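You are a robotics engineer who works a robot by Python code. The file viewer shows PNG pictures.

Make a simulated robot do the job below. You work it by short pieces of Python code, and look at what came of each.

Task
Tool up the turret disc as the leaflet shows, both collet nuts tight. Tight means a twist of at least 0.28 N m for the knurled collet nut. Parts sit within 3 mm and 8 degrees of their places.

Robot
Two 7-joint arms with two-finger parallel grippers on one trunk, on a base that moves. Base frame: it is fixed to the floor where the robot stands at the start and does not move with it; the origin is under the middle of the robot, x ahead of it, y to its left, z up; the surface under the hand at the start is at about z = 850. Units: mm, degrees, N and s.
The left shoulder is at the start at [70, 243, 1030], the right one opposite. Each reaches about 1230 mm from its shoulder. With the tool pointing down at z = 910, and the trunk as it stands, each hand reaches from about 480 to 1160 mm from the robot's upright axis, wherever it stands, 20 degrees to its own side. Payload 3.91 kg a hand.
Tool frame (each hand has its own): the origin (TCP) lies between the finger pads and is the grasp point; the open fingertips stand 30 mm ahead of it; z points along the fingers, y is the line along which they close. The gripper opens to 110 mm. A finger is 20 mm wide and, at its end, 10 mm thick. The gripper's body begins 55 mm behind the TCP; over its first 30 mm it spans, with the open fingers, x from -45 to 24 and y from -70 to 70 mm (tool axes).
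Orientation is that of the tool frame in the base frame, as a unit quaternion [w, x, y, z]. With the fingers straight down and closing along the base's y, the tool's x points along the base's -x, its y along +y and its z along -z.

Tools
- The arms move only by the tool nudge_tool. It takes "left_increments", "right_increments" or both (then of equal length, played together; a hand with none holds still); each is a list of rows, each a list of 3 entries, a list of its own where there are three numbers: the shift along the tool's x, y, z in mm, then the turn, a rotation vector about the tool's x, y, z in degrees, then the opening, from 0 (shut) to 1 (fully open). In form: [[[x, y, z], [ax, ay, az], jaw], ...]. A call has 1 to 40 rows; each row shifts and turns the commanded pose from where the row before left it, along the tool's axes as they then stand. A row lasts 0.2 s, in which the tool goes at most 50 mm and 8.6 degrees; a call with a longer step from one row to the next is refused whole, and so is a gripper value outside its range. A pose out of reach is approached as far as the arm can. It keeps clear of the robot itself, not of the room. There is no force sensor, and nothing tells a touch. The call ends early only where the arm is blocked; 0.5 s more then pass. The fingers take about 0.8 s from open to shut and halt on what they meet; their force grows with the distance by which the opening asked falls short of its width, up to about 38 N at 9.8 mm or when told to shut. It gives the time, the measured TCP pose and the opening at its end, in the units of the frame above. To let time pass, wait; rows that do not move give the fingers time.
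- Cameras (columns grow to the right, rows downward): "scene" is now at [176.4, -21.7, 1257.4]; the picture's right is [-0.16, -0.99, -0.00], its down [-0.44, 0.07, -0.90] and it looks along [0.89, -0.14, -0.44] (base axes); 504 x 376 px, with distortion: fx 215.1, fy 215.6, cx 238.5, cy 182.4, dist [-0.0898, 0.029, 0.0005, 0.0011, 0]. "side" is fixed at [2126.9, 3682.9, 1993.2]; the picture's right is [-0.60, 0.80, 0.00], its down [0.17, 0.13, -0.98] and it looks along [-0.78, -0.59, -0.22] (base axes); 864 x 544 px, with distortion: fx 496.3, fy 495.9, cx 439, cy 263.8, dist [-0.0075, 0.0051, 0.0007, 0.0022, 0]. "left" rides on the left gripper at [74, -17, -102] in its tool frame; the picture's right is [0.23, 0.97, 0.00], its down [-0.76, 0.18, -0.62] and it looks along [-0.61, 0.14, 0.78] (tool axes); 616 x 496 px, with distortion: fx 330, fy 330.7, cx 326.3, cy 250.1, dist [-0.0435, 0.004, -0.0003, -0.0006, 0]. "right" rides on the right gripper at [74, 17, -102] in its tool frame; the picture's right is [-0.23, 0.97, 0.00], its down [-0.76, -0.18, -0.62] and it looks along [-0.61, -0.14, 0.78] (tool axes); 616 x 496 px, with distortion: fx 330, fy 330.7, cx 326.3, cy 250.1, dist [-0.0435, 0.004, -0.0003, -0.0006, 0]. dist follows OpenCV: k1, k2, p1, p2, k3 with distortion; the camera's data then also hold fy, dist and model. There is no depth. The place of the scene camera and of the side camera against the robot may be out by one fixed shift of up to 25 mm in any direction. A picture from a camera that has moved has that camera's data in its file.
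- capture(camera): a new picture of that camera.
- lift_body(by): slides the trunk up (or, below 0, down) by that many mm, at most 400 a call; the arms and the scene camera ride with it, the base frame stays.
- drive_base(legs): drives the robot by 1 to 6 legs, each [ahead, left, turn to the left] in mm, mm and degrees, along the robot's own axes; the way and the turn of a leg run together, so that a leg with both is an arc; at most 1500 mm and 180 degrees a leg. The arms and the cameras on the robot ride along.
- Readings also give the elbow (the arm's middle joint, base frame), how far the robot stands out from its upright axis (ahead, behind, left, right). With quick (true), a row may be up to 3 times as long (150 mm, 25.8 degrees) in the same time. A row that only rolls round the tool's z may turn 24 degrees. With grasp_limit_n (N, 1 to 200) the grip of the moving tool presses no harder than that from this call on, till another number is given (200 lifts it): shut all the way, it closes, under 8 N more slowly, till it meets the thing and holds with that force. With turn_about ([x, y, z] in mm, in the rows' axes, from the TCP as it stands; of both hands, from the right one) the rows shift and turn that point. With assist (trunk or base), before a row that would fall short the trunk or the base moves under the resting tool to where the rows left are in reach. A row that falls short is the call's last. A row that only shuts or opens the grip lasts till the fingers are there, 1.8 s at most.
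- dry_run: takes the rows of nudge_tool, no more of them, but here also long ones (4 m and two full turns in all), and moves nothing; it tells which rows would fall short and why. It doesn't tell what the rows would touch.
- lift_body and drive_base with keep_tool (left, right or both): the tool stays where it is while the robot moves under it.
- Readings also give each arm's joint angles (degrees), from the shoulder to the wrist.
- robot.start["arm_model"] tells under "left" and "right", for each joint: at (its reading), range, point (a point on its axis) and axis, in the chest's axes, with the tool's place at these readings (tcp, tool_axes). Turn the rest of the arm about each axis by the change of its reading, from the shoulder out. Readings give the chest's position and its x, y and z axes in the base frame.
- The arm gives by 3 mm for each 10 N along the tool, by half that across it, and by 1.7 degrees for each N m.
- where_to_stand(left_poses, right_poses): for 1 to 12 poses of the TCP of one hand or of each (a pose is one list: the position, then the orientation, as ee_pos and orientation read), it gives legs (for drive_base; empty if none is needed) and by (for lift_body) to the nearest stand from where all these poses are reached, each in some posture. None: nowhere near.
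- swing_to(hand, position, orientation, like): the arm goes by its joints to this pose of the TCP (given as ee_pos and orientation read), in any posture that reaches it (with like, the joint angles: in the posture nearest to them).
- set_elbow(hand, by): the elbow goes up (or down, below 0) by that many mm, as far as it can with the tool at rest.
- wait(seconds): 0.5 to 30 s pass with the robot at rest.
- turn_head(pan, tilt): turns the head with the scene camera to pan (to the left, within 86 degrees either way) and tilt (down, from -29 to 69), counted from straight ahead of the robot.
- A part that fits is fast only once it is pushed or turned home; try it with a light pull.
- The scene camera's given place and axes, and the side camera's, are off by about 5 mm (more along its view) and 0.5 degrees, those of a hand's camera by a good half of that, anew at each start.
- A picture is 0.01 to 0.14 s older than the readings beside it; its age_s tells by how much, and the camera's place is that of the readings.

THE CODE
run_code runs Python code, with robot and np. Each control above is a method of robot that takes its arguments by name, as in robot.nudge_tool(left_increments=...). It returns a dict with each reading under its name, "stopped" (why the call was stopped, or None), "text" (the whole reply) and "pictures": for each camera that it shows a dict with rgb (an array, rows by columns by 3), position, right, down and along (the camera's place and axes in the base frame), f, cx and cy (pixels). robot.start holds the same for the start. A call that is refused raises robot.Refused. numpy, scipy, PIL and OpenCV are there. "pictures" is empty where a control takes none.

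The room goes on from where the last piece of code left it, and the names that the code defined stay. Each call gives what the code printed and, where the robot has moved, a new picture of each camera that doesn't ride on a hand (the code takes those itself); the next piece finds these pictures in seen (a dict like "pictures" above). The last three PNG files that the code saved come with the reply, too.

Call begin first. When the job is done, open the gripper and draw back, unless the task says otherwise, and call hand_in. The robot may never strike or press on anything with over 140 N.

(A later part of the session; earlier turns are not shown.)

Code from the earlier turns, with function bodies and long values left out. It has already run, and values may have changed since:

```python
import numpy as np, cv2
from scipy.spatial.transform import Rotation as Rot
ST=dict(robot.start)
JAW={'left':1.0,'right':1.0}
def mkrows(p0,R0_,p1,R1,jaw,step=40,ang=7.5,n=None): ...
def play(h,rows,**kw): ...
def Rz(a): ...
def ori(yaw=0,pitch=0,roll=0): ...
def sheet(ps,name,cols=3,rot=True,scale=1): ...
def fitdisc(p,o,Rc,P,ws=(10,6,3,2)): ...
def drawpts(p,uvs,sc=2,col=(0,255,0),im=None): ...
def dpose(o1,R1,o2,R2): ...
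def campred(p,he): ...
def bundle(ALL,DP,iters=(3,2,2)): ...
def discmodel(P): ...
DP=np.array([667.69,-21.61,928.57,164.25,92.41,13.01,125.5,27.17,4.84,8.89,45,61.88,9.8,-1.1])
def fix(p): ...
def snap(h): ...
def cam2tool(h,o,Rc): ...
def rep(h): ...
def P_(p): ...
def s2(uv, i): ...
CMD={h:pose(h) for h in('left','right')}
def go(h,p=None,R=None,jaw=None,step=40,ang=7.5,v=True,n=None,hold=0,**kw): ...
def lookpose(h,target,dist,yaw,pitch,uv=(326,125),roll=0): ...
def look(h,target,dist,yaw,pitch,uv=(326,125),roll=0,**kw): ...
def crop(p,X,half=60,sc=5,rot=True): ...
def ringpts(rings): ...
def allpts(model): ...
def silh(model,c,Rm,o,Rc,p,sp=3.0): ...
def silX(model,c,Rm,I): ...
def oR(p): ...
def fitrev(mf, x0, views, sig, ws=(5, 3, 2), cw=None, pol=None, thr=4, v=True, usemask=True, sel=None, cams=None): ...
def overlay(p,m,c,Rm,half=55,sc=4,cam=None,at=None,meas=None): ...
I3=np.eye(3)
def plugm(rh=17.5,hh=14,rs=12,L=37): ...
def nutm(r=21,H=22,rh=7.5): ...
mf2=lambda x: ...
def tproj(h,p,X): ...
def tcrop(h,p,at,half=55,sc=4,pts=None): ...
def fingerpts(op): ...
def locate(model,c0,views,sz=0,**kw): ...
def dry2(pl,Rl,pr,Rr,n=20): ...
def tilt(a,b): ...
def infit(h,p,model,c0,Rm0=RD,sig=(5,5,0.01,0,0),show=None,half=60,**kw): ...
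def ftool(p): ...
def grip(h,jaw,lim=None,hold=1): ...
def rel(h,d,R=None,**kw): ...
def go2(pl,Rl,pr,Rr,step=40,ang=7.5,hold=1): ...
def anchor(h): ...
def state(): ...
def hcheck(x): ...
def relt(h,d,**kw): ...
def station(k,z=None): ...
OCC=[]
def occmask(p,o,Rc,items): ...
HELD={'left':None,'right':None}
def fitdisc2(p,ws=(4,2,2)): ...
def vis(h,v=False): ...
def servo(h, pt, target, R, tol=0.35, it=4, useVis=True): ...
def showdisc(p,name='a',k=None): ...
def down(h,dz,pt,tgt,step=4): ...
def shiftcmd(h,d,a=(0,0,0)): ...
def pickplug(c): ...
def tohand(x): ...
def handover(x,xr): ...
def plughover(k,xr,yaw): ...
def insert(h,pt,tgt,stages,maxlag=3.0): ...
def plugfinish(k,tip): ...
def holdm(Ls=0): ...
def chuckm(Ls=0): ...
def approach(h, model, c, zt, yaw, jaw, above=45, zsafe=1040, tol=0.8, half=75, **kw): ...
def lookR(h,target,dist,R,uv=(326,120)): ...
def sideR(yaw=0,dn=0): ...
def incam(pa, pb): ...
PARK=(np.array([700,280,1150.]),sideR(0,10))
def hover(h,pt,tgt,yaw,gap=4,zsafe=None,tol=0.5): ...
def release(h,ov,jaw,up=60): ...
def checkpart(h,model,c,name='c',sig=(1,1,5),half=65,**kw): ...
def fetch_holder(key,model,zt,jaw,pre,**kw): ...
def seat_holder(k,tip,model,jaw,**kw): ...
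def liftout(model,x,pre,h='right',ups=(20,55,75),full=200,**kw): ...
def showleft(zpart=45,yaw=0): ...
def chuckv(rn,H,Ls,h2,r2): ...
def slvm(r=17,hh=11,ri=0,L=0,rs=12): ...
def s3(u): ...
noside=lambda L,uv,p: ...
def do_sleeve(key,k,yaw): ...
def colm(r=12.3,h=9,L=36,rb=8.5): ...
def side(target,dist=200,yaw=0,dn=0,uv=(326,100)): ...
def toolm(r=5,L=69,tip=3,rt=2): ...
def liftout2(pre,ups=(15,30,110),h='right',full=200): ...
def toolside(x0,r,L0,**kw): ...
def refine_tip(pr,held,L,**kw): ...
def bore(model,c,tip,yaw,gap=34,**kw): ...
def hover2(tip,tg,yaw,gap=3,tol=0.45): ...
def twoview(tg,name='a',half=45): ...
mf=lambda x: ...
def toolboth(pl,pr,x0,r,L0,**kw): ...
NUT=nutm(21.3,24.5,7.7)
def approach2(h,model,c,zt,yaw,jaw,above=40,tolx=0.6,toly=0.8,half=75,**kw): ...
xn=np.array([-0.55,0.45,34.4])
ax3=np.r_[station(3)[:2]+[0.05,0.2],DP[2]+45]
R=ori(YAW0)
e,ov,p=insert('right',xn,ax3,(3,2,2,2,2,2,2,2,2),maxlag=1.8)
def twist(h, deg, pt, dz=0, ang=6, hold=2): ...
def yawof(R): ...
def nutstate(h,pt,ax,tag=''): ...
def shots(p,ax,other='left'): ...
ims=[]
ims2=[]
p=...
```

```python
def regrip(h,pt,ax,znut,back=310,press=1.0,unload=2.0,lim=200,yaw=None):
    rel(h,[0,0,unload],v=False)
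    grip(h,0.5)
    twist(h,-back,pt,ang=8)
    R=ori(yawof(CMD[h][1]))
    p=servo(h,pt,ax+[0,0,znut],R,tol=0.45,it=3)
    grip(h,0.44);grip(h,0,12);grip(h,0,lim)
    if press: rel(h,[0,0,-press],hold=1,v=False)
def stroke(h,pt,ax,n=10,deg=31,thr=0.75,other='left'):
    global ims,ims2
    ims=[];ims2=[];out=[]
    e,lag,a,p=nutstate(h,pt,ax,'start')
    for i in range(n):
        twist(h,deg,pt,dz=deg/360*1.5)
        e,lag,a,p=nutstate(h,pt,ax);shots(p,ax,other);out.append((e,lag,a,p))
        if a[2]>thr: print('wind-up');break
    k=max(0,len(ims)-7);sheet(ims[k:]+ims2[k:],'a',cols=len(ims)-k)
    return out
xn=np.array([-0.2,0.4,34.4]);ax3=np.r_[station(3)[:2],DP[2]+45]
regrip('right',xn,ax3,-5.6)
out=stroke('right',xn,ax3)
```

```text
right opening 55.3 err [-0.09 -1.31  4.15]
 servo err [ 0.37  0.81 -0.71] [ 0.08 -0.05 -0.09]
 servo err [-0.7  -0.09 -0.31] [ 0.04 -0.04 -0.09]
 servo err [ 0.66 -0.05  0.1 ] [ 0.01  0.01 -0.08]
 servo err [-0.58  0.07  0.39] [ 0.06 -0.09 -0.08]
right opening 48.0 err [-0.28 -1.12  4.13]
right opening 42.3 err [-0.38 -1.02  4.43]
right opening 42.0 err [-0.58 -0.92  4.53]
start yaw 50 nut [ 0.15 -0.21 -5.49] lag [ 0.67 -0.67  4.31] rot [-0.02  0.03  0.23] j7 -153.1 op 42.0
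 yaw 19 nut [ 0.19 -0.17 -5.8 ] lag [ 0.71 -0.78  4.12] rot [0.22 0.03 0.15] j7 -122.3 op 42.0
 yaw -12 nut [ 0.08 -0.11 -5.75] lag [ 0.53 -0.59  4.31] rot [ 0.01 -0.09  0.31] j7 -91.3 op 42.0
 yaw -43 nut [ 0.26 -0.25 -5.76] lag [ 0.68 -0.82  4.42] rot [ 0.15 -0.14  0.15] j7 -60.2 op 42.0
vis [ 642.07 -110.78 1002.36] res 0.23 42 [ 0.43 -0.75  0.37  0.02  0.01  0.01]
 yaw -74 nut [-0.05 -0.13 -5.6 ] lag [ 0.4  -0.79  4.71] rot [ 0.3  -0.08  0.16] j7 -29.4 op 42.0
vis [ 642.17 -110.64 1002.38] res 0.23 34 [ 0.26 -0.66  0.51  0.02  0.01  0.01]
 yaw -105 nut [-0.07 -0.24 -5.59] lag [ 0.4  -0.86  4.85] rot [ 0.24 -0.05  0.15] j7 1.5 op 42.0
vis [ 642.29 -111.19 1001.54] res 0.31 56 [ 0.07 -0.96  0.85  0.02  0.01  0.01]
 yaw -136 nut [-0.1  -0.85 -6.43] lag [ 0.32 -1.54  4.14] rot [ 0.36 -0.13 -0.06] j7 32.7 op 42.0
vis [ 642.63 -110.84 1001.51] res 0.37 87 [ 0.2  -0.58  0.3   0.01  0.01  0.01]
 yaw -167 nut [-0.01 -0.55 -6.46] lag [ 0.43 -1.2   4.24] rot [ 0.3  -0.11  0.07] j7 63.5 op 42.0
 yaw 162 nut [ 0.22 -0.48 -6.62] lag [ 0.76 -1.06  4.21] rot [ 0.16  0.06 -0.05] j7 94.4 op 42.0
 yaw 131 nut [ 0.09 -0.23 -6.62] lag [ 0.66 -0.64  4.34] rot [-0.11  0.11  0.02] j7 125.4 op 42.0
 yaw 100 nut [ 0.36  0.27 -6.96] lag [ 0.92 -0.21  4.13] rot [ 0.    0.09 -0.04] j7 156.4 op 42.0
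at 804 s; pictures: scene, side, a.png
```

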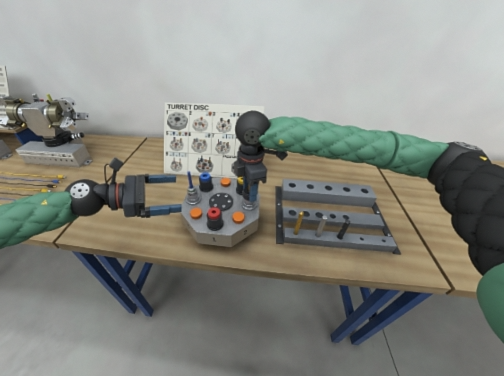

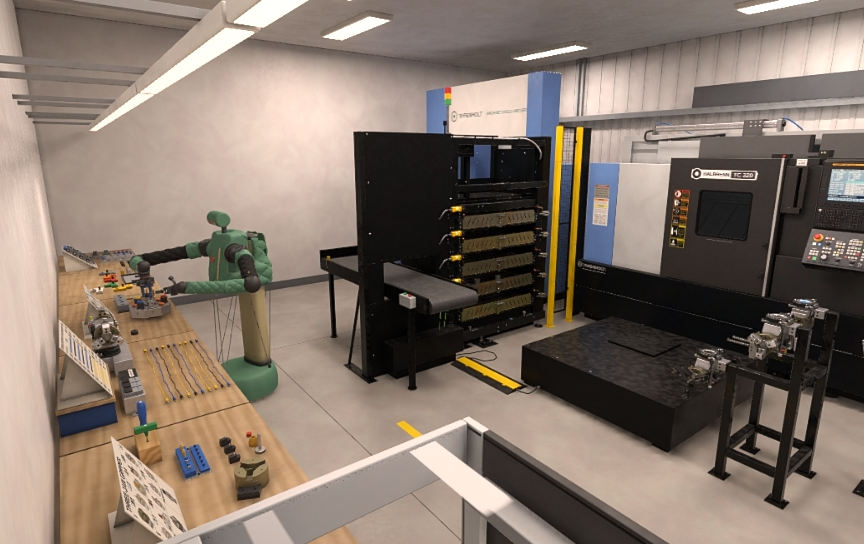

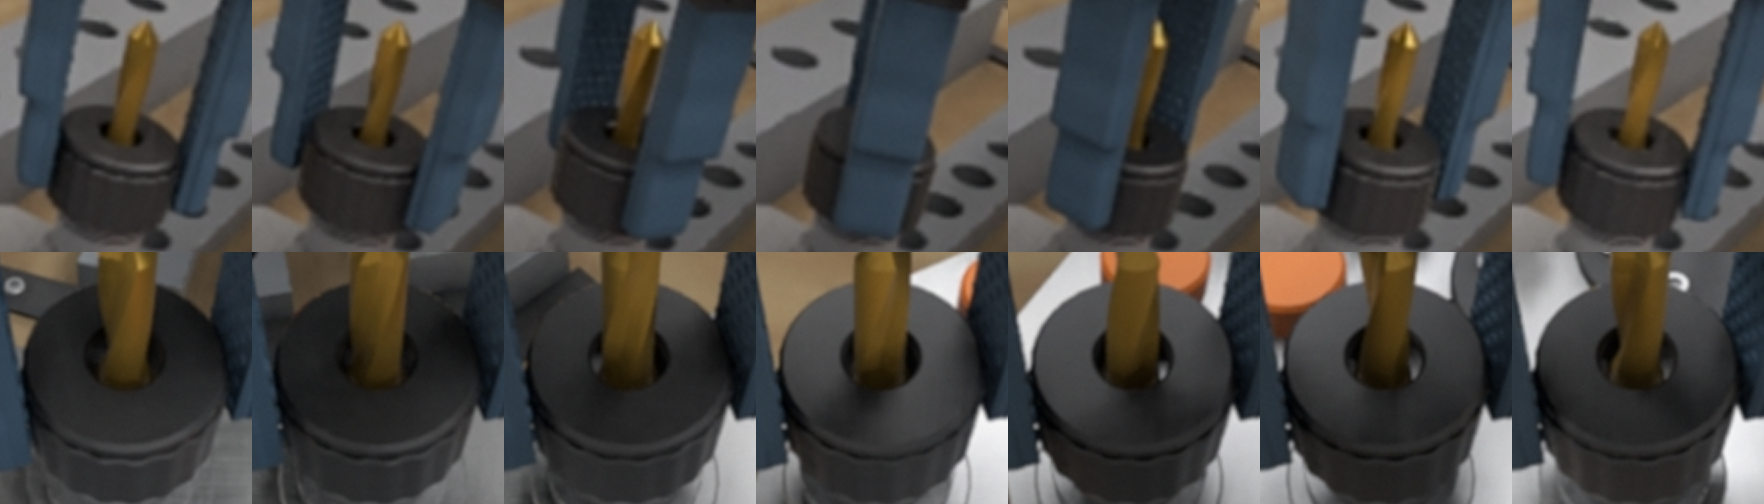

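```python
state()
regrip('right',xn,ax3,-6.9,unload=1.2)
out=stroke('right',xn,ax3);state()
```

```text
L [62.6, 66.6, -76.8, 129.1, -43.9, 20.2, -64.8] [296.0, 723.8, 1125.0] R [76.9, 43.2, -78.9, 120.8, -97.5, 96.4, 156.4] [480.0, -582.1, 1143.4] chest [10.5, 2.4, 1231.3]
right opening 54.8 err [ 0.47 -1.4   3.72]
 servo err [-0.13  1.19 -1.  ] [-0.16  0.01 -0.15]
 servo err [-0.12  0.06 -0.4 ] [-0.15  0.06 -0.11]
right opening 47.9 err [-0.25 -2.4   3.82]
right opening 41.8 err [-0.05 -2.4   4.22]
right opening 41.4 err [-0.05 -2.4   4.22]
start yaw 50 nut [ 0.2   0.32 -6.67] lag [ 0.83 -1.44  5.22] rot [ 0.17 -0.02  0.06] j7 -153.1 op 41.0
 yaw 19 nut [ 0.12  0.15 -6.99] lag [ 0.72 -1.57  5.03] rot [ 0.1  -0.07  0.13] j7 -122.2 op 41.0
 yaw -12 nut [ 0.41 -0.43 -7.17] lag [ 0.96 -2.14  4.98] rot [ 0.08 -0.15  0.09] j7 -91.3 op 41.0
 yaw -43 nut [ 0.47 -0.32 -7.12] lag [ 1.04 -1.98  5.16] rot [-0.01 -0.12 -0.01] j7 -60.2 op 41.0
vis [ 642.31 -110.85 1000.66] res 0.17 40 [ 0.21 -0.69 -0.08  0.02  0.01  0.  ]
 yaw -74 nut [ 0.19 -0.47 -7.3 ] lag [ 0.78 -2.04  5.1 ] rot [-0.14 -0.09 -0.12] j7 -29.2 op 41.0
vis [ 642.17 -110.59 1000.66] res 0.16 33 [-0.4   0.43  0.26 -0.01 -0.01 -0.01]
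 yaw -105 nut [-0.11 -0.31 -7.31] lag [ 0.54 -2.    5.23] rot [0.05 0.01 0.08] j7 1.5 op 41.0
vis [ 642.06 -110.65 1000.06] res 0.34 55 [-0.6   0.18  0.63 -0.01 -0.01 -0.02]
 yaw -136 nut [-0.39 -0.51 -7.91] lag [ 0.23 -2.19  4.75] rot [ 0.04 -0.03 -0.11] j7 32.5 op 41.0
 yaw -167 nut [-0.15 -0.21 -7.61] lag [ 0.43 -1.9   5.18] rot [ 0.05 -0.1  -0.27] j7 63.6 op 41.0
 yaw 162 nut [-0.14  0.39 -7.67] lag [ 0.5  -1.2   5.25] rot [-0.13 -0.   -0.27] j7 94.4 op 41.0
 yaw 131 nut [ 0.07  0.07 -7.49] lag [ 0.71 -1.55  5.56] rot [-0.07  0.01 -0.24] j7 125.3 op 41.0
 yaw 100 nut [ 0.18  0.43 -7.82] lag [ 0.89 -1.21  5.37] rot [-0.03  0.12 -0.29] j7 156.1 op 41.0
L [61.7, 66.4, -76.6, 128.9, -43.7, 20.2, -65.8] [292.9, 727.3, 1128.5] R [73.1, 42.6, -75.4, 120.8, -99.6, 98.7, 156.1] [476.4, -582.6, 1127.8] chest [9.7, 0.6, 1238.9]
at 836 s; pictures: scene, side, a.png
```

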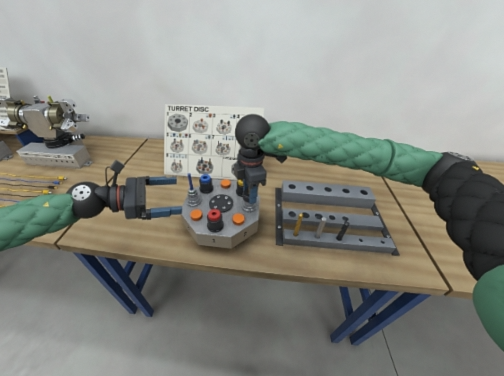

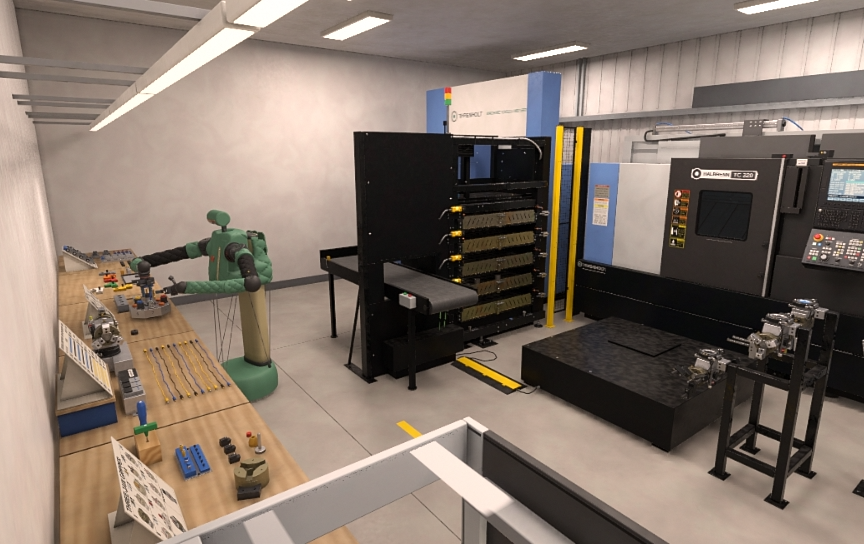

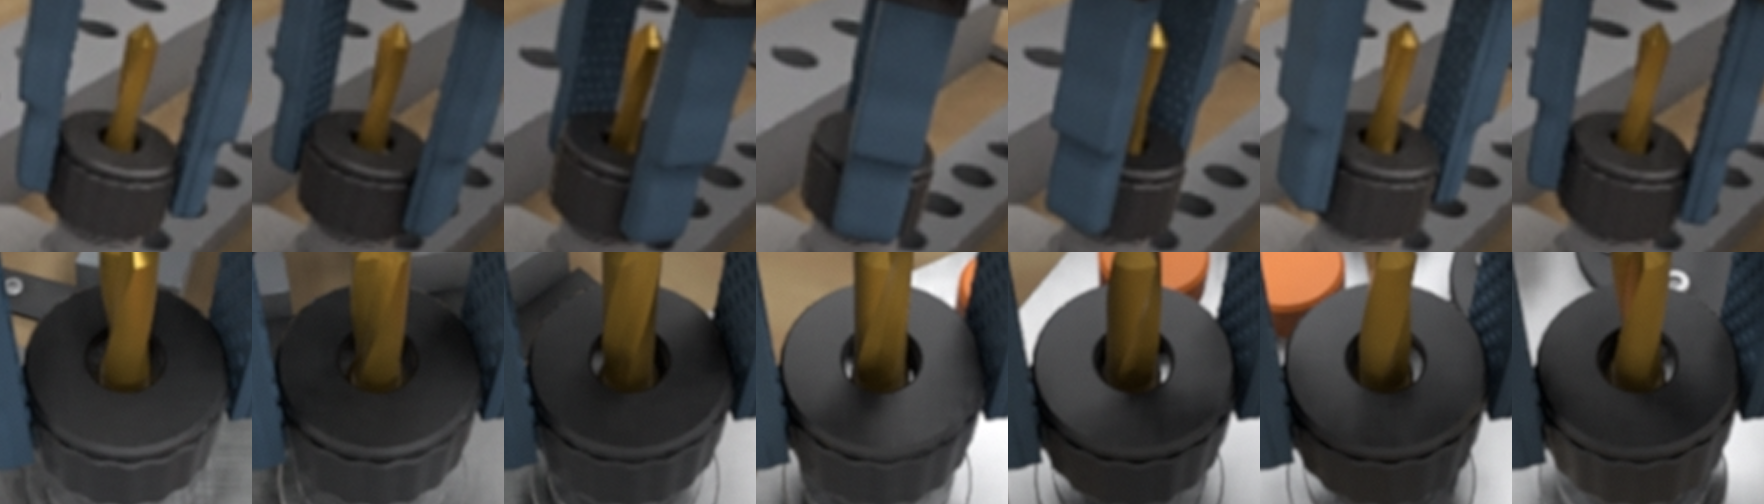

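```python
regrip('right',xn,ax3,-7.9,unload=1.5)
out=stroke('right',xn,ax3,thr=0.6);state()
```

```text
right opening 55.0 err [-1.3  -0.38  7.61]
 servo err [-0.29  0.9  -2.15] [-0.03 -0.15  0.29]
 servo err [ 0.56 -0.31 -0.  ] [-0.05 -0.16  0.3 ]
 servo err [ 0.61 -0.28 -0.04] [-0.05 -0.16  0.3 ]
 servo err [-0.32 -0.21  0.46] [-0.03 -0.15  0.3 ]
right opening 48.1 err [-0.39 -0.93  5.09]
right opening 42.6 err [-0.59 -1.13  4.99]
right opening 41.9 err [-0.59 -1.13  4.99]
start yaw 50 nut [ 0.23  0.29 -8.64] lag [ 0.08 -1.97  6.21] rot [ 0.3  -0.23 -0.29] j7 -152.8 op 41.9
 yaw 19 nut [ 0.41 -0.27 -8.92] lag [ 0.26 -2.43  6.07] rot [ 0.11 -0.23 -0.04] j7 -122.1 op 41.9
 yaw -12 nut [ 0.44 -0.45 -9.19] lag [ 0.34 -2.47  5.93] rot [-0.12 -0.16 -0.  ] j7 -91.2 op 41.9
 yaw -43 nut [ 0.37 -0.62 -8.91] lag [ 0.29 -2.69  6.34] rot [-0.02 -0.12 -0.2 ] j7 -60.3 op 42.0
vis [ 642.22 -111.    998.91] res 0.21 42 [-0.19  0.42  0.24 -0.01 -0.   -0.  ]
 yaw -74 nut [ 0.06 -0.57 -9.06] lag [ 0.05 -2.62  6.32] rot [-0.06  0.   -0.25] j7 -29.4 op 42.0
vis [ 642.09 -111.02  998.55] res 0.13 31 [-0.1   0.95  0.18 -0.03 -0.   -0.01]
 yaw -105 nut [-0.17 -0.78 -9.42] lag [-0.19 -2.85  6.09] rot [-0.01 -0.02 -0.28] j7 1.6 op 42.0
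vis [ 642.16 -110.14  998.77] res 0.2 47 [-0.34  0.46 -0.11 -0.02 -0.02 -0.  ]
 yaw -136 nut [-0.28 -0.02 -9.2 ] lag [-0.32 -2.1   6.43] rot [-0.01 -0.05 -0.16] j7 32.5 op 42.0
vis [ 642.14 -110.33  998.14] res 0.35 87 [ 0.3   0.28  0.1  -0.01  0.01  0.  ]
 yaw -167 nut [-0.6  -0.22 -9.83] lag [-0.58 -2.31  5.94] rot [-0.01  0.04 -0.22] j7 63.3 op 42.0
 yaw 162 nut [ 0.36 -0.05 -9.35] lag [ 0.47 -2.14  6.54] rot [-0.01  0.19 -0.43] j7 94.2 op 42.0
 yaw 131 nut [ 0.27  0.34 -9.52] lag [ 0.22 -1.67  6.5 ] rot [-0.12 -0.08 -0.38] j7 125.1 op 42.0
 yaw 100 nut [ 0.14  0.12 -9.53] lag [ 0.1  -1.89  6.62] rot [-0.14 -0.04 -0.26] j7 155.8 op 42.0
L [61.2, 66.3, -76.6, 128.7, -43.6, 20.1, -66.3] [293.0, 725.6, 1132.3] R [71.1, 42.4, -73.8, 120.8, -100.9, 99.6, 155.8] [472.9, -582.9, 1117.5] chest [9.7, 1.0, 1242.4]
at 869 s; pictures: scene, side, a.png
```

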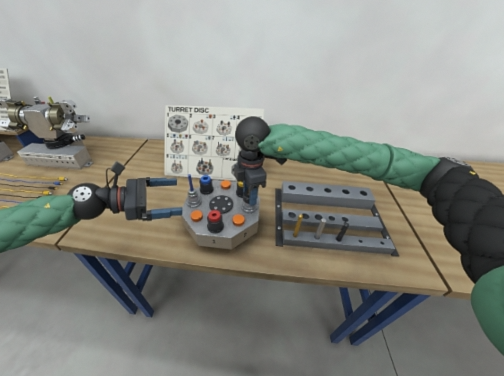

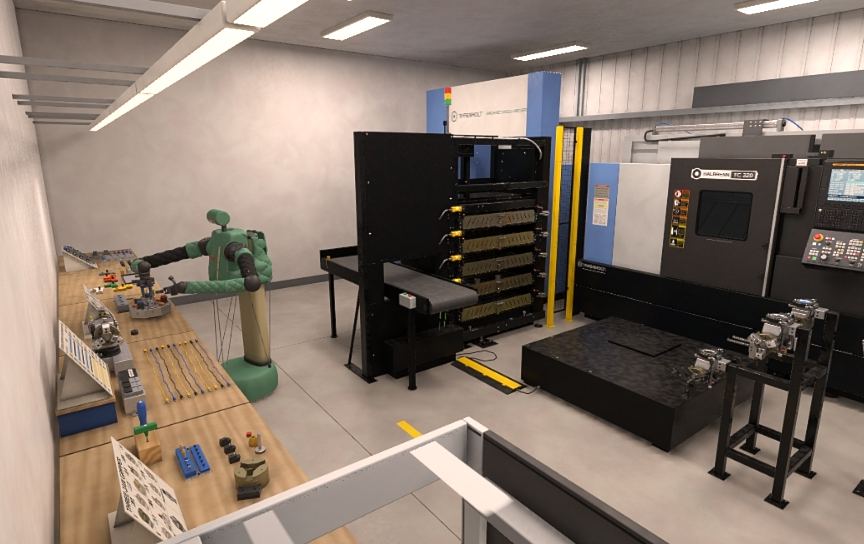

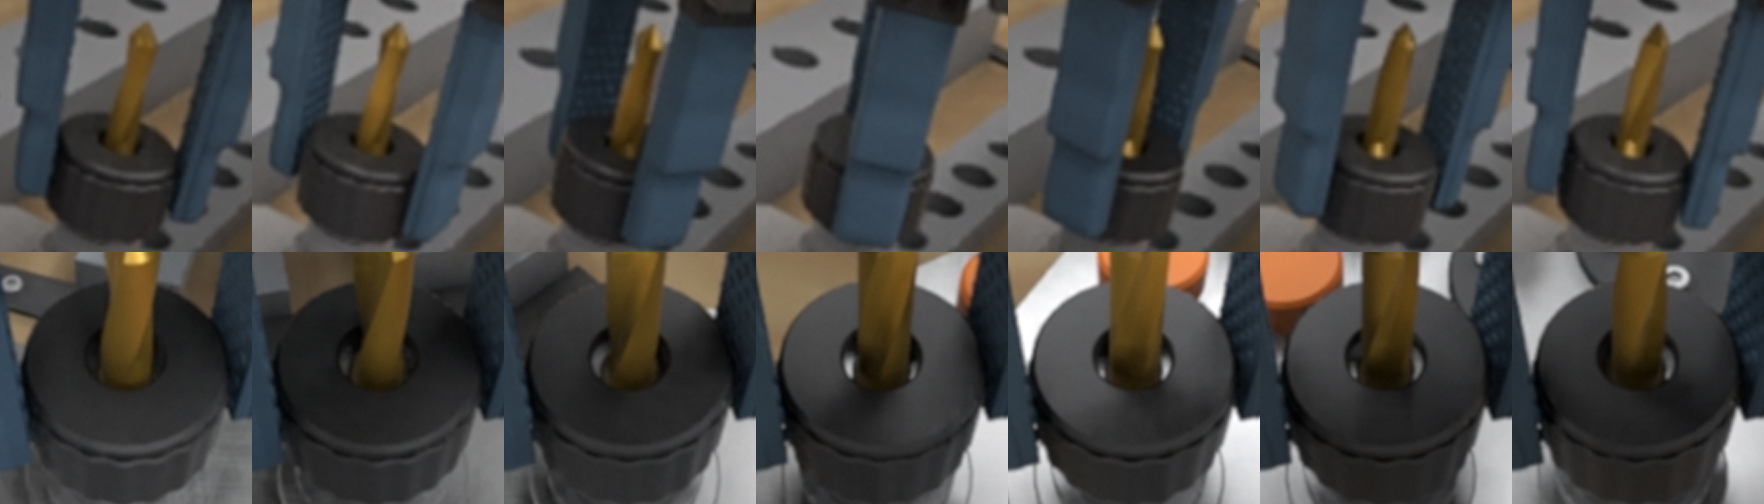

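```python
sheet([tcrop('right',o[3],[0,0,-4],55,3) for o in out],'a',cols=5)
```

```text
at 869 s; pictures: a.png
```

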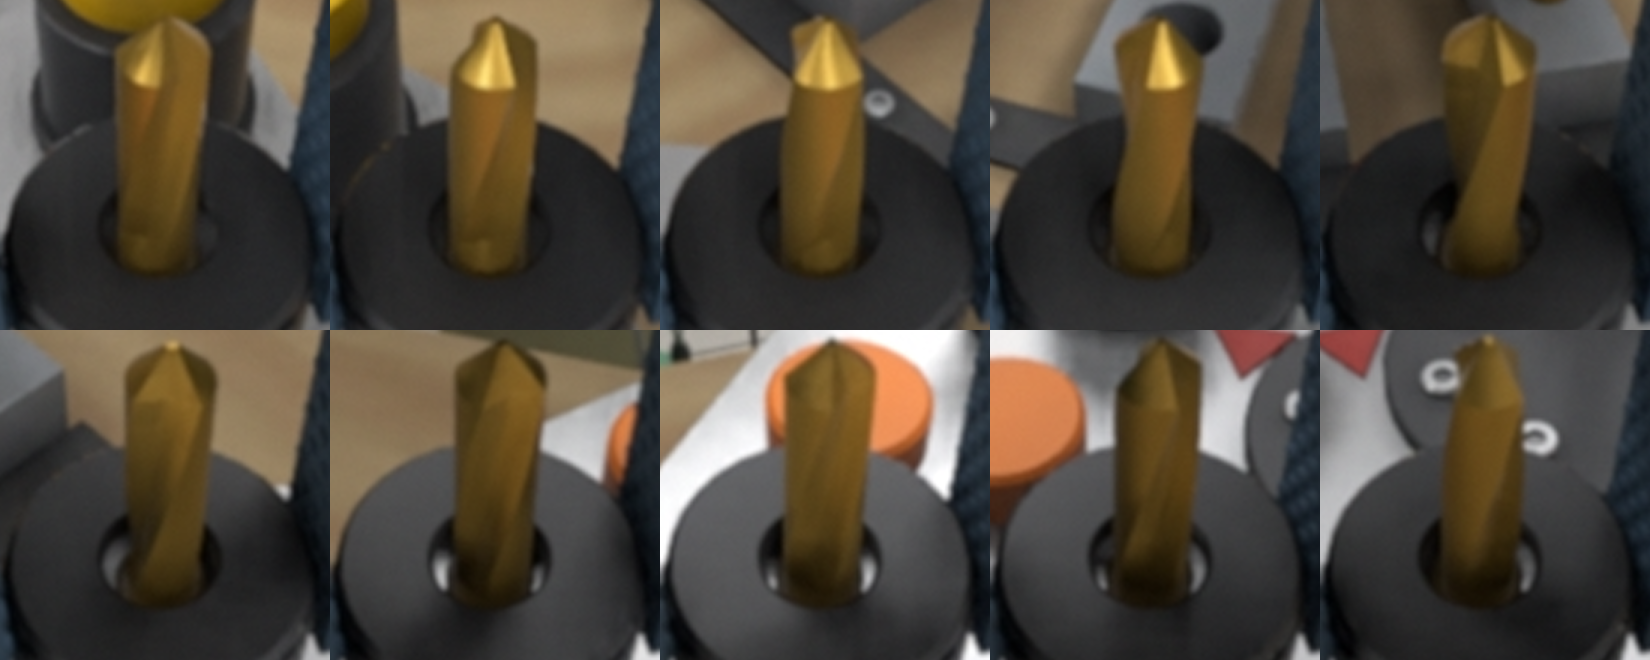

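```python
def regrip(h,pt,ax,znut,back=310,press=1.0,unload=1.0,lim=200):
    rel(h,[0,0,unload],v=False)
    grip(h,0.5)
    twist(h,-back,pt,ang=8)
    t,Rt,p=vis(h);CMD[h]=(t,Rt)
    R=ori(yawof(CMD[h][1]))
    p=servo(h,pt,ax+[0,0,znut],R,tol=0.5,it=3)
    grip(h,0.44);grip(h,0,12);grip(h,0,lim)
    if press: rel(h,[0,0,-press],hold=1,v=False)
regrip('right',xn,ax3,-9.4)
out=stroke('right',xn,ax3,thr=0.65);state()
sheet([tcrop('right',o[3],[0,0,-4],55,3) for o in out],'b',cols=5)
```

```text
right opening 55.3 err [-0.34 -2.71  7.98]
 servo err [ 0.37  0.91 -0.16] [-0.18  0.    0.  ]
 servo err [-0.83 -0.2  -0.12] [-0.11  0.02  0.06]
 servo err [ 0.5   0.65 -0.87] [-0.16  0.01  0.1 ]
 servo err [ 0.24 -0.63  0.57] [-0.08  0.03  0.07]
right opening 48.0 err [-1.43  0.11  2.06]
right opening 42.4 err [-1.23 -0.29  1.76]
right opening 42.1 err [-1.23 -0.29  1.76]
start yaw 50 nut [-0.18  0.34 -9.36] lag [0.1  0.05 1.87] rot [-0.13  0.04 -0.06] j7 -152.9 op 42.0
vis [ 642.3  -111.1   998.57] res 0.36 72 [ 0.19  0.04  1.29 -0.01 -0.01 -0.01]
 yaw 19 nut [-0.28 -0.04 -9.4 ] lag [ 0.06 -0.38  1.95] rot [-0.03  0.15 -0.02] j7 -122.0 op 42.0
 yaw -12 nut [ 0.04 -0.02 -9.4 ] lag [ 0.41 -0.4   2.09] rot [0.03 0.19 0.17] j7 -91.3 op 42.0
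 yaw -43 nut [ 0.09  0.02 -9.84] lag [ 0.39 -0.42  1.78] rot [ 0.12  0.08 -0.02] j7 -60.2 op 42.0
vis [ 642.04 -110.28  998.29] res 0.19 41 [ 0.43  0.05 -0.02 -0.    0.01  0.01]
 yaw -74 nut [-0.08  0.22 -9.68] lag [ 0.21 -0.24  2.07] rot [ 0.16  0.06 -0.14] j7 -29.2 op 42.0
vis [ 641.96 -110.41  997.87] res 0.17 30 [ 0.18 -0.15 -0.01  0.01  0.01  0.  ]
 yaw -105 nut [ -0.25  -0.18 -10.1 ] lag [-0.01 -0.61  1.78] rot [ 0.12 -0.02 -0.01] j7 1.8 op 42.0
vis [ 642.07 -110.54  997.29] res 0.27 52 [ 0.17 -0.68  0.25  0.02  0.01  0.01]
 yaw -136 nut [ -0.42  -0.52 -10.68] lag [-0.16 -0.89  1.32] rot [ 0.01  0.01 -0.16] j7 32.8 op 42.0
 yaw -167 nut [ -0.71   0.2  -10.73] lag [-0.5  -0.19  1.4 ] rot [ 0.04 -0.07 -0.02] j7 63.4 op 42.0
 yaw 161 nut [  0.17  -0.25 -10.3 ] lag [ 0.44 -0.6   1.96] rot [-0.01  0.02 -0.24] j7 94.5 op 42.0
 yaw 131 nut [ -0.27   0.51 -10.1 ] lag [-0.01  0.18  2.29] rot [-0.06  0.01 -0.07] j7 125.1 op 42.0
 yaw 100 nut [  0.01   0.59 -10.26] lag [0.23 0.32 2.26] rot [-0.16 -0.05  0.2 ] j7 155.7 op 42.0
L [61.1, 66.3, -76.5, 128.7, -43.6, 20.1, -66.4] [295.8, 723.6, 1133.0] R [70.6, 42.2, -73.4, 120.7, -101.0, 99.8, 155.7] [478.1, -577.2, 1112.3] chest [10.6, 1.7, 1243.9]
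at 903 s; pictures: scene, side, a.png, b.png
```

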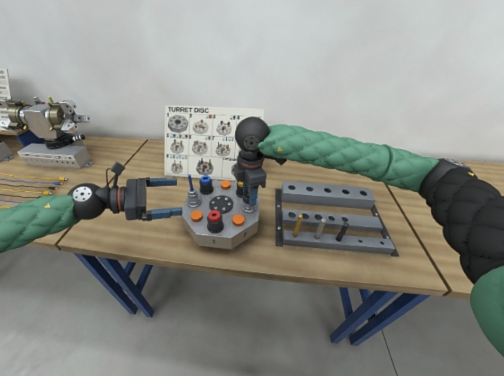

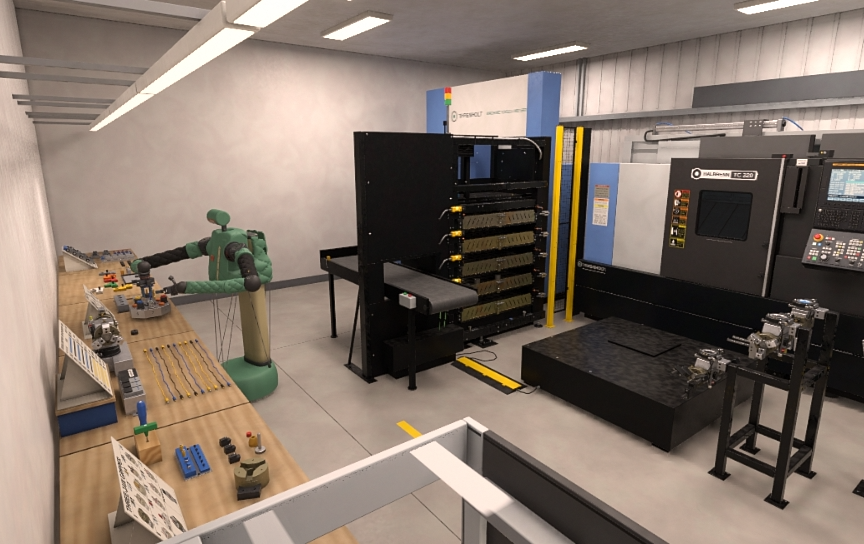

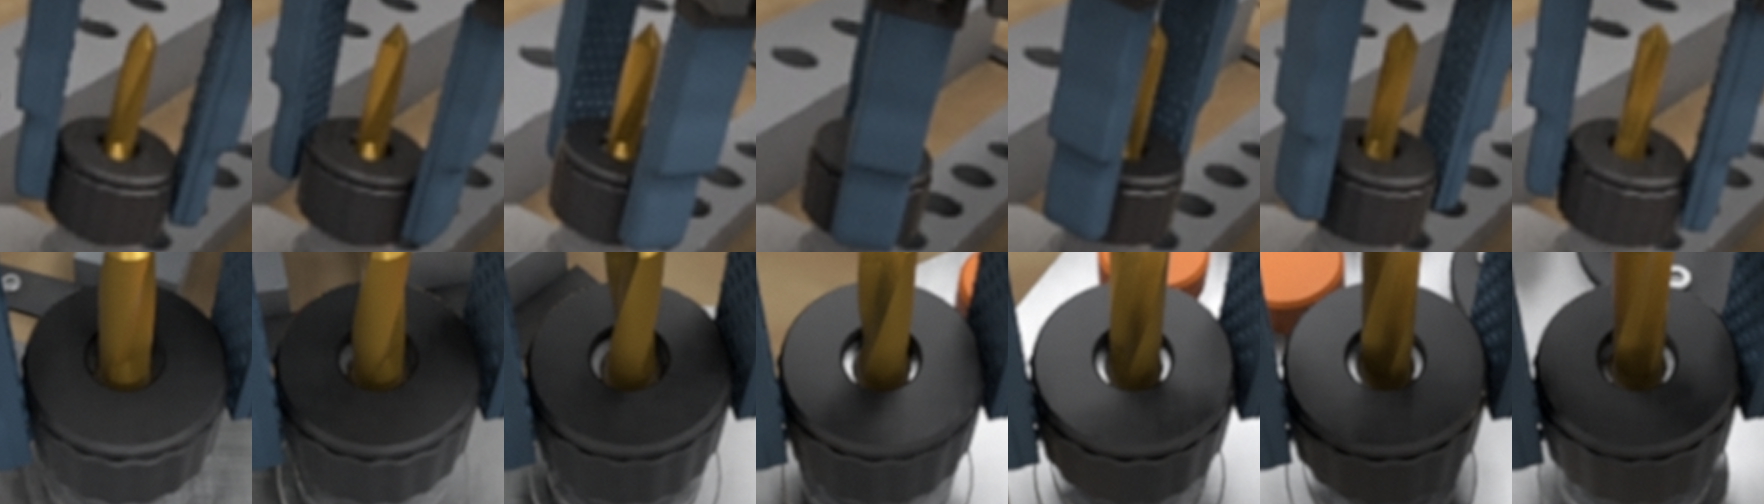

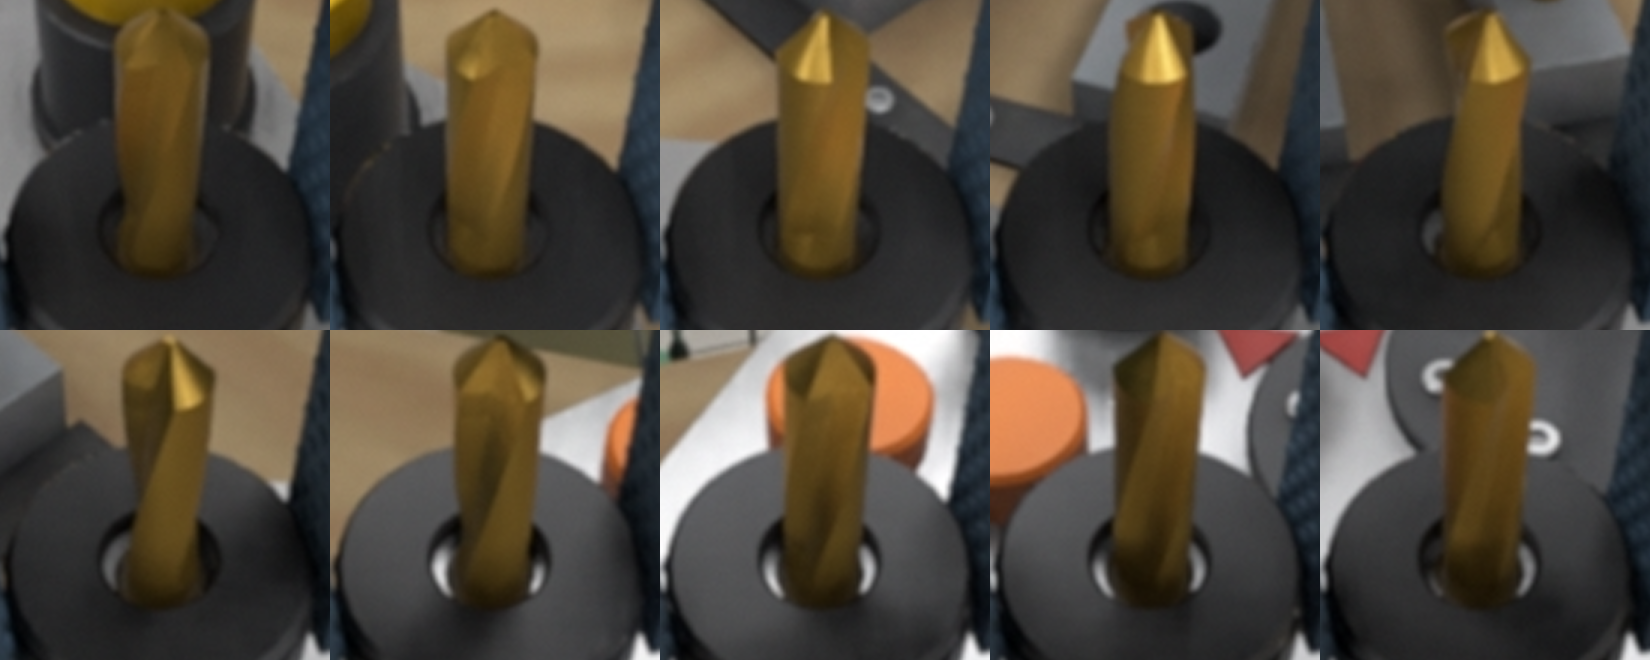

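```python
regrip('right',xn,ax3,-10.5)
out=stroke('right',xn,ax3,thr=0.65);state()
sheet([tcrop('right',o[3],[0,0,-4],55,3) for o in out],'b',cols=5)
NUTS=dict(pieces=NUT['pieces'])
x_=infit('right',out[-1][3],NUTS,xn,pol=1,sig=(0.5,0.5,3,0,0),half=80,show='c')
```

```text
right opening 55.1 err [-1.06  0.19  2.25]
 servo err [-0.31  0.09 -1.21] [0.08 0.15 0.  ]
 servo err [-0.23  0.   -0.07] [0.11 0.19 0.14]
right opening 47.7 err [-0.8   0.09  1.23]
right opening 41.5 err [-0.7   0.19  0.03]
right opening 41.4 err [-0.7   0.19  0.03]
start yaw 49 nut [ -0.18  -0.18 -10.17] lag [-0.12 -0.22  1.32] rot [ 0.03  0.11 -0.08] j7 -152.6 op 41.4
 yaw 19 nut [ -0.61  -0.08 -10.44] lag [-0.56 -0.21  1.18] rot [0.18 0.09 0.01] j7 -121.8 op 41.4
 yaw -13 nut [ -0.66  -0.14 -10.36] lag [-0.7  -0.21  1.39] rot [ 0.09 -0.06 -0.13] j7 -90.8 op 41.4
 yaw -43 nut [ -0.32  -0.06 -10.28] lag [-0.39 -0.2   1.6 ] rot [ 0.2  -0.11  0.02] j7 -60.2 op 41.4
vis [ 642.12 -110.74  997.7 ] res 0.13 39 [-0.62 -0.04  0.03  0.   -0.01 -0.02]
 yaw -74 nut [ -0.11  -0.02 -10.27] lag [-0.14 -0.35  1.74] rot [ 0.51 -0.05  0.2 ] j7 -29.7 op 41.4
vis [ 642.18 -110.59  997.6 ] res 0.16 32 [-0.36 -0.11  0.32  0.   -0.01 -0.02]
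 yaw -105 nut [ -0.     0.   -10.37] lag [-0.2  -0.36  1.77] rot [ 0.56 -0.32  0.13] j7 1.4 op 41.4
vis [ 642.75 -110.24  997.94] res 0.22 53 [-0.31 -0.29  0.25  0.   -0.01 -0.  ]
 yaw -137 nut [  0.4    0.27 -10.03] lag [ 0.18 -0.08  2.24] rot [ 0.55 -0.36 -0.21] j7 32.5 op 41.4
 yaw -168 nut [  0.35  -0.2  -10.39] lag [ 0.15 -0.4   2.01] rot [ 0.3  -0.32 -0.17] j7 63.4 op 41.4
 yaw 161 nut [  0.28  -0.02 -10.49] lag [ 0.26 -0.06  2.04] rot [ 0.04 -0.02 -0.14] j7 94.2 op 41.4
 yaw 130 nut [  0.18  -0.35 -10.39] lag [-0.01 -0.44  2.27] rot [ 0.11 -0.29 -0.17] j7 125.1 op 41.4
 yaw 99 nut [  0.06   0.08 -10.46] lag [-0.01 -0.02  2.33] rot [ 0.12 -0.1  -0.23] j7 155.8 op 41.4
L [60.6, 66.2, -76.4, 128.5, -43.4, 20.2, -67.0] [295.0, 724.7, 1133.2] R [69.3, 42.2, -72.3, 120.8, -102.1, 100.1, 155.8] [472.1, -579.5, 1109.7] chest [10.7, 2.5, 1247.2]
fit [-0.43  0.56 33.78  0.    0.  ] res 0.3 [53]
at 934 s; pictures: scene, side, a.png, b.png, c.png
```

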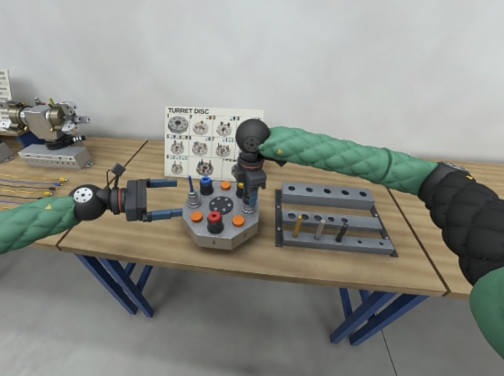

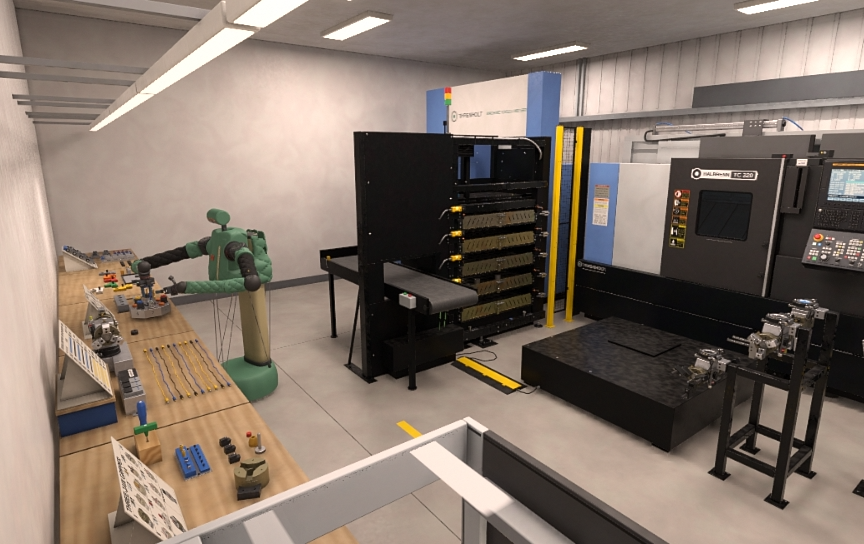

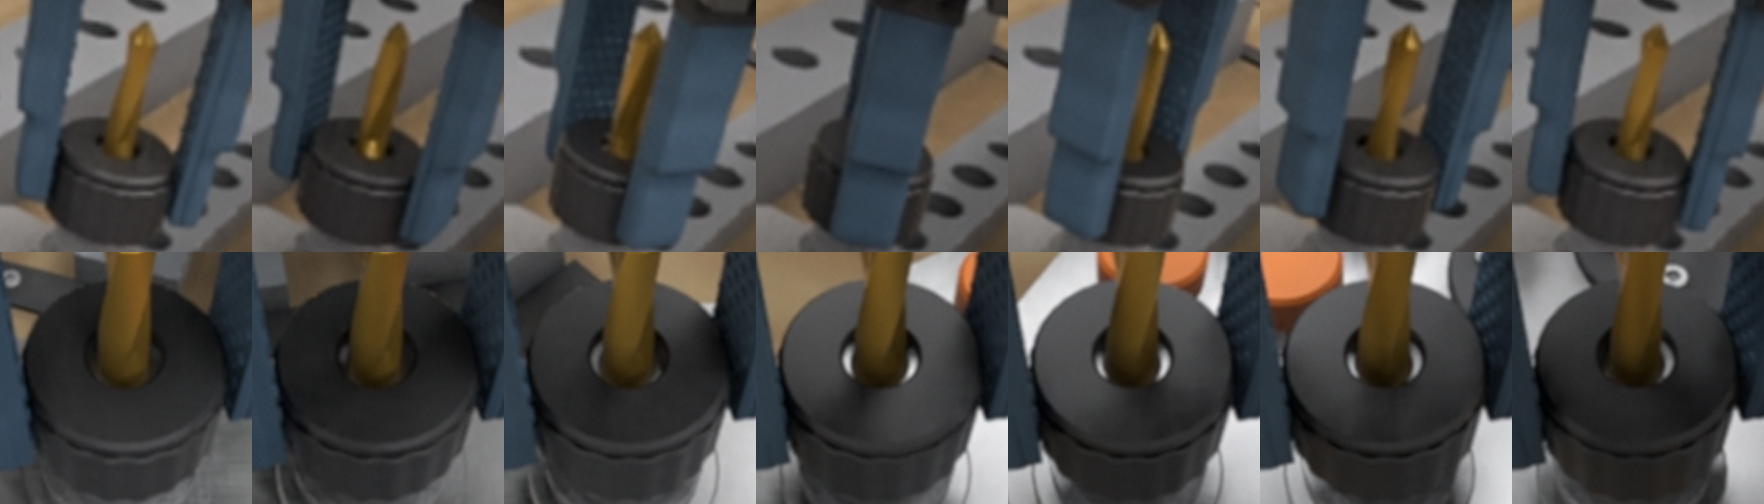

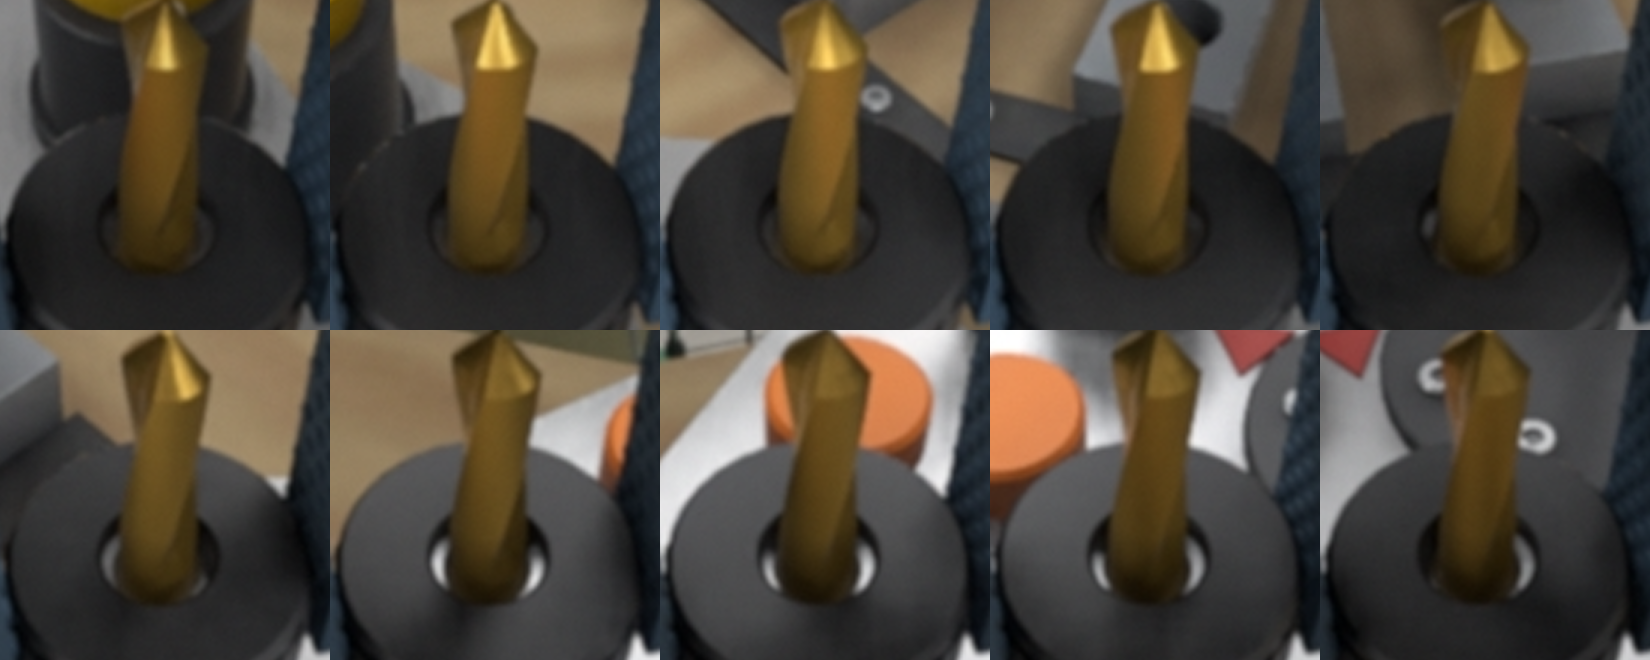

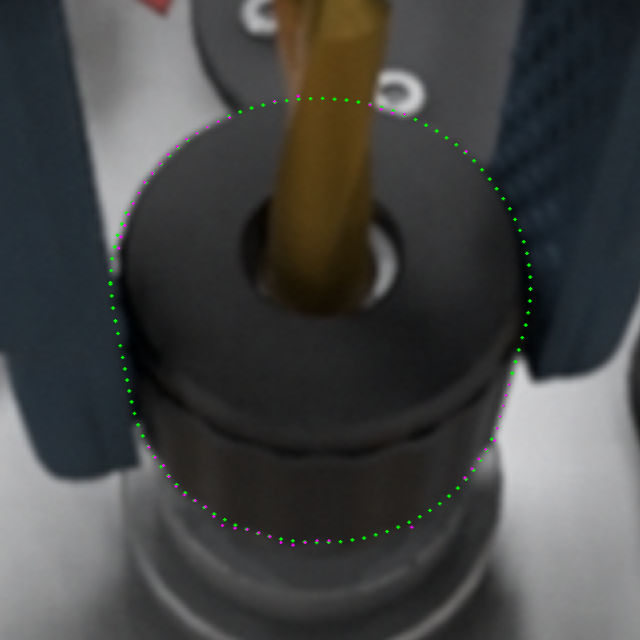

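```python
rel('right',[0,0,1.5],v=False);grip('right',0.5);HELD['right']=None
OCC.append((NUT,ax3+[0,0,-10],I3))
rel('right',[0,0,80],step=15,hold=1,v=False)
twist('right',-100,xn,ang=8)
go('right',[700,-150,1150],ori(-160),hold=1);state()
ZD=927.2
def holdpose(k,R,zc=14.3,back=19.0):
    c=np.r_[station(k)[:2],ZD+zc];return c-back*R[:,2],R
RH3=ori(0,65)
way=[PARK,(np.array([650,280,1150.]),ori(0)),(np.array([600,140,1140.]),ori(0,30)),(np.array([535,-60,1050.]),RH3),holdpose(3,RH3,back=90),holdpose(3,RH3)]
def dryway(h,way,other=None):
    rows=[];p,R=CMD[h]
    for q,Rq in way:
        rows+=mkrows(p,R,q,Rq,0.6,step=120,ang=20);p,R=q,Rq
    print(len(rows),robot.dry_run(**{h+'_increments':rows})['text'])
for q,_ in way: print(q)
dryway('left',way)
```

```text
right opening 54.9 err [-1.15  1.1   2.02]
right at [ 699.4 -153.2 1151.9] err [-0.6 -3.2  1.9] ang [ 0.43  0.19 -0.3 ] open 54.9
L [62.0, 66.5, -76.7, 129.0, -43.8, 20.2, -65.4] [291.8, 722.9, 1129.2] R [86.3, 44.2, -72.8, 113.4, -86.8, 103.9, 49.5] [481.0, -594.6, 1219.6] chest [11.3, 1.4, 1236.1]
[ 700.  280. 1150.]
[ 650.  280. 1150.]
[ 600.  140. 1140.]
[ 535.  -60. 1050.]
[ 561.04 -110.55  979.54]
[ 625.39 -110.55  949.53]
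14 every row is in reach
at 942 s; pictures: scene, side
```

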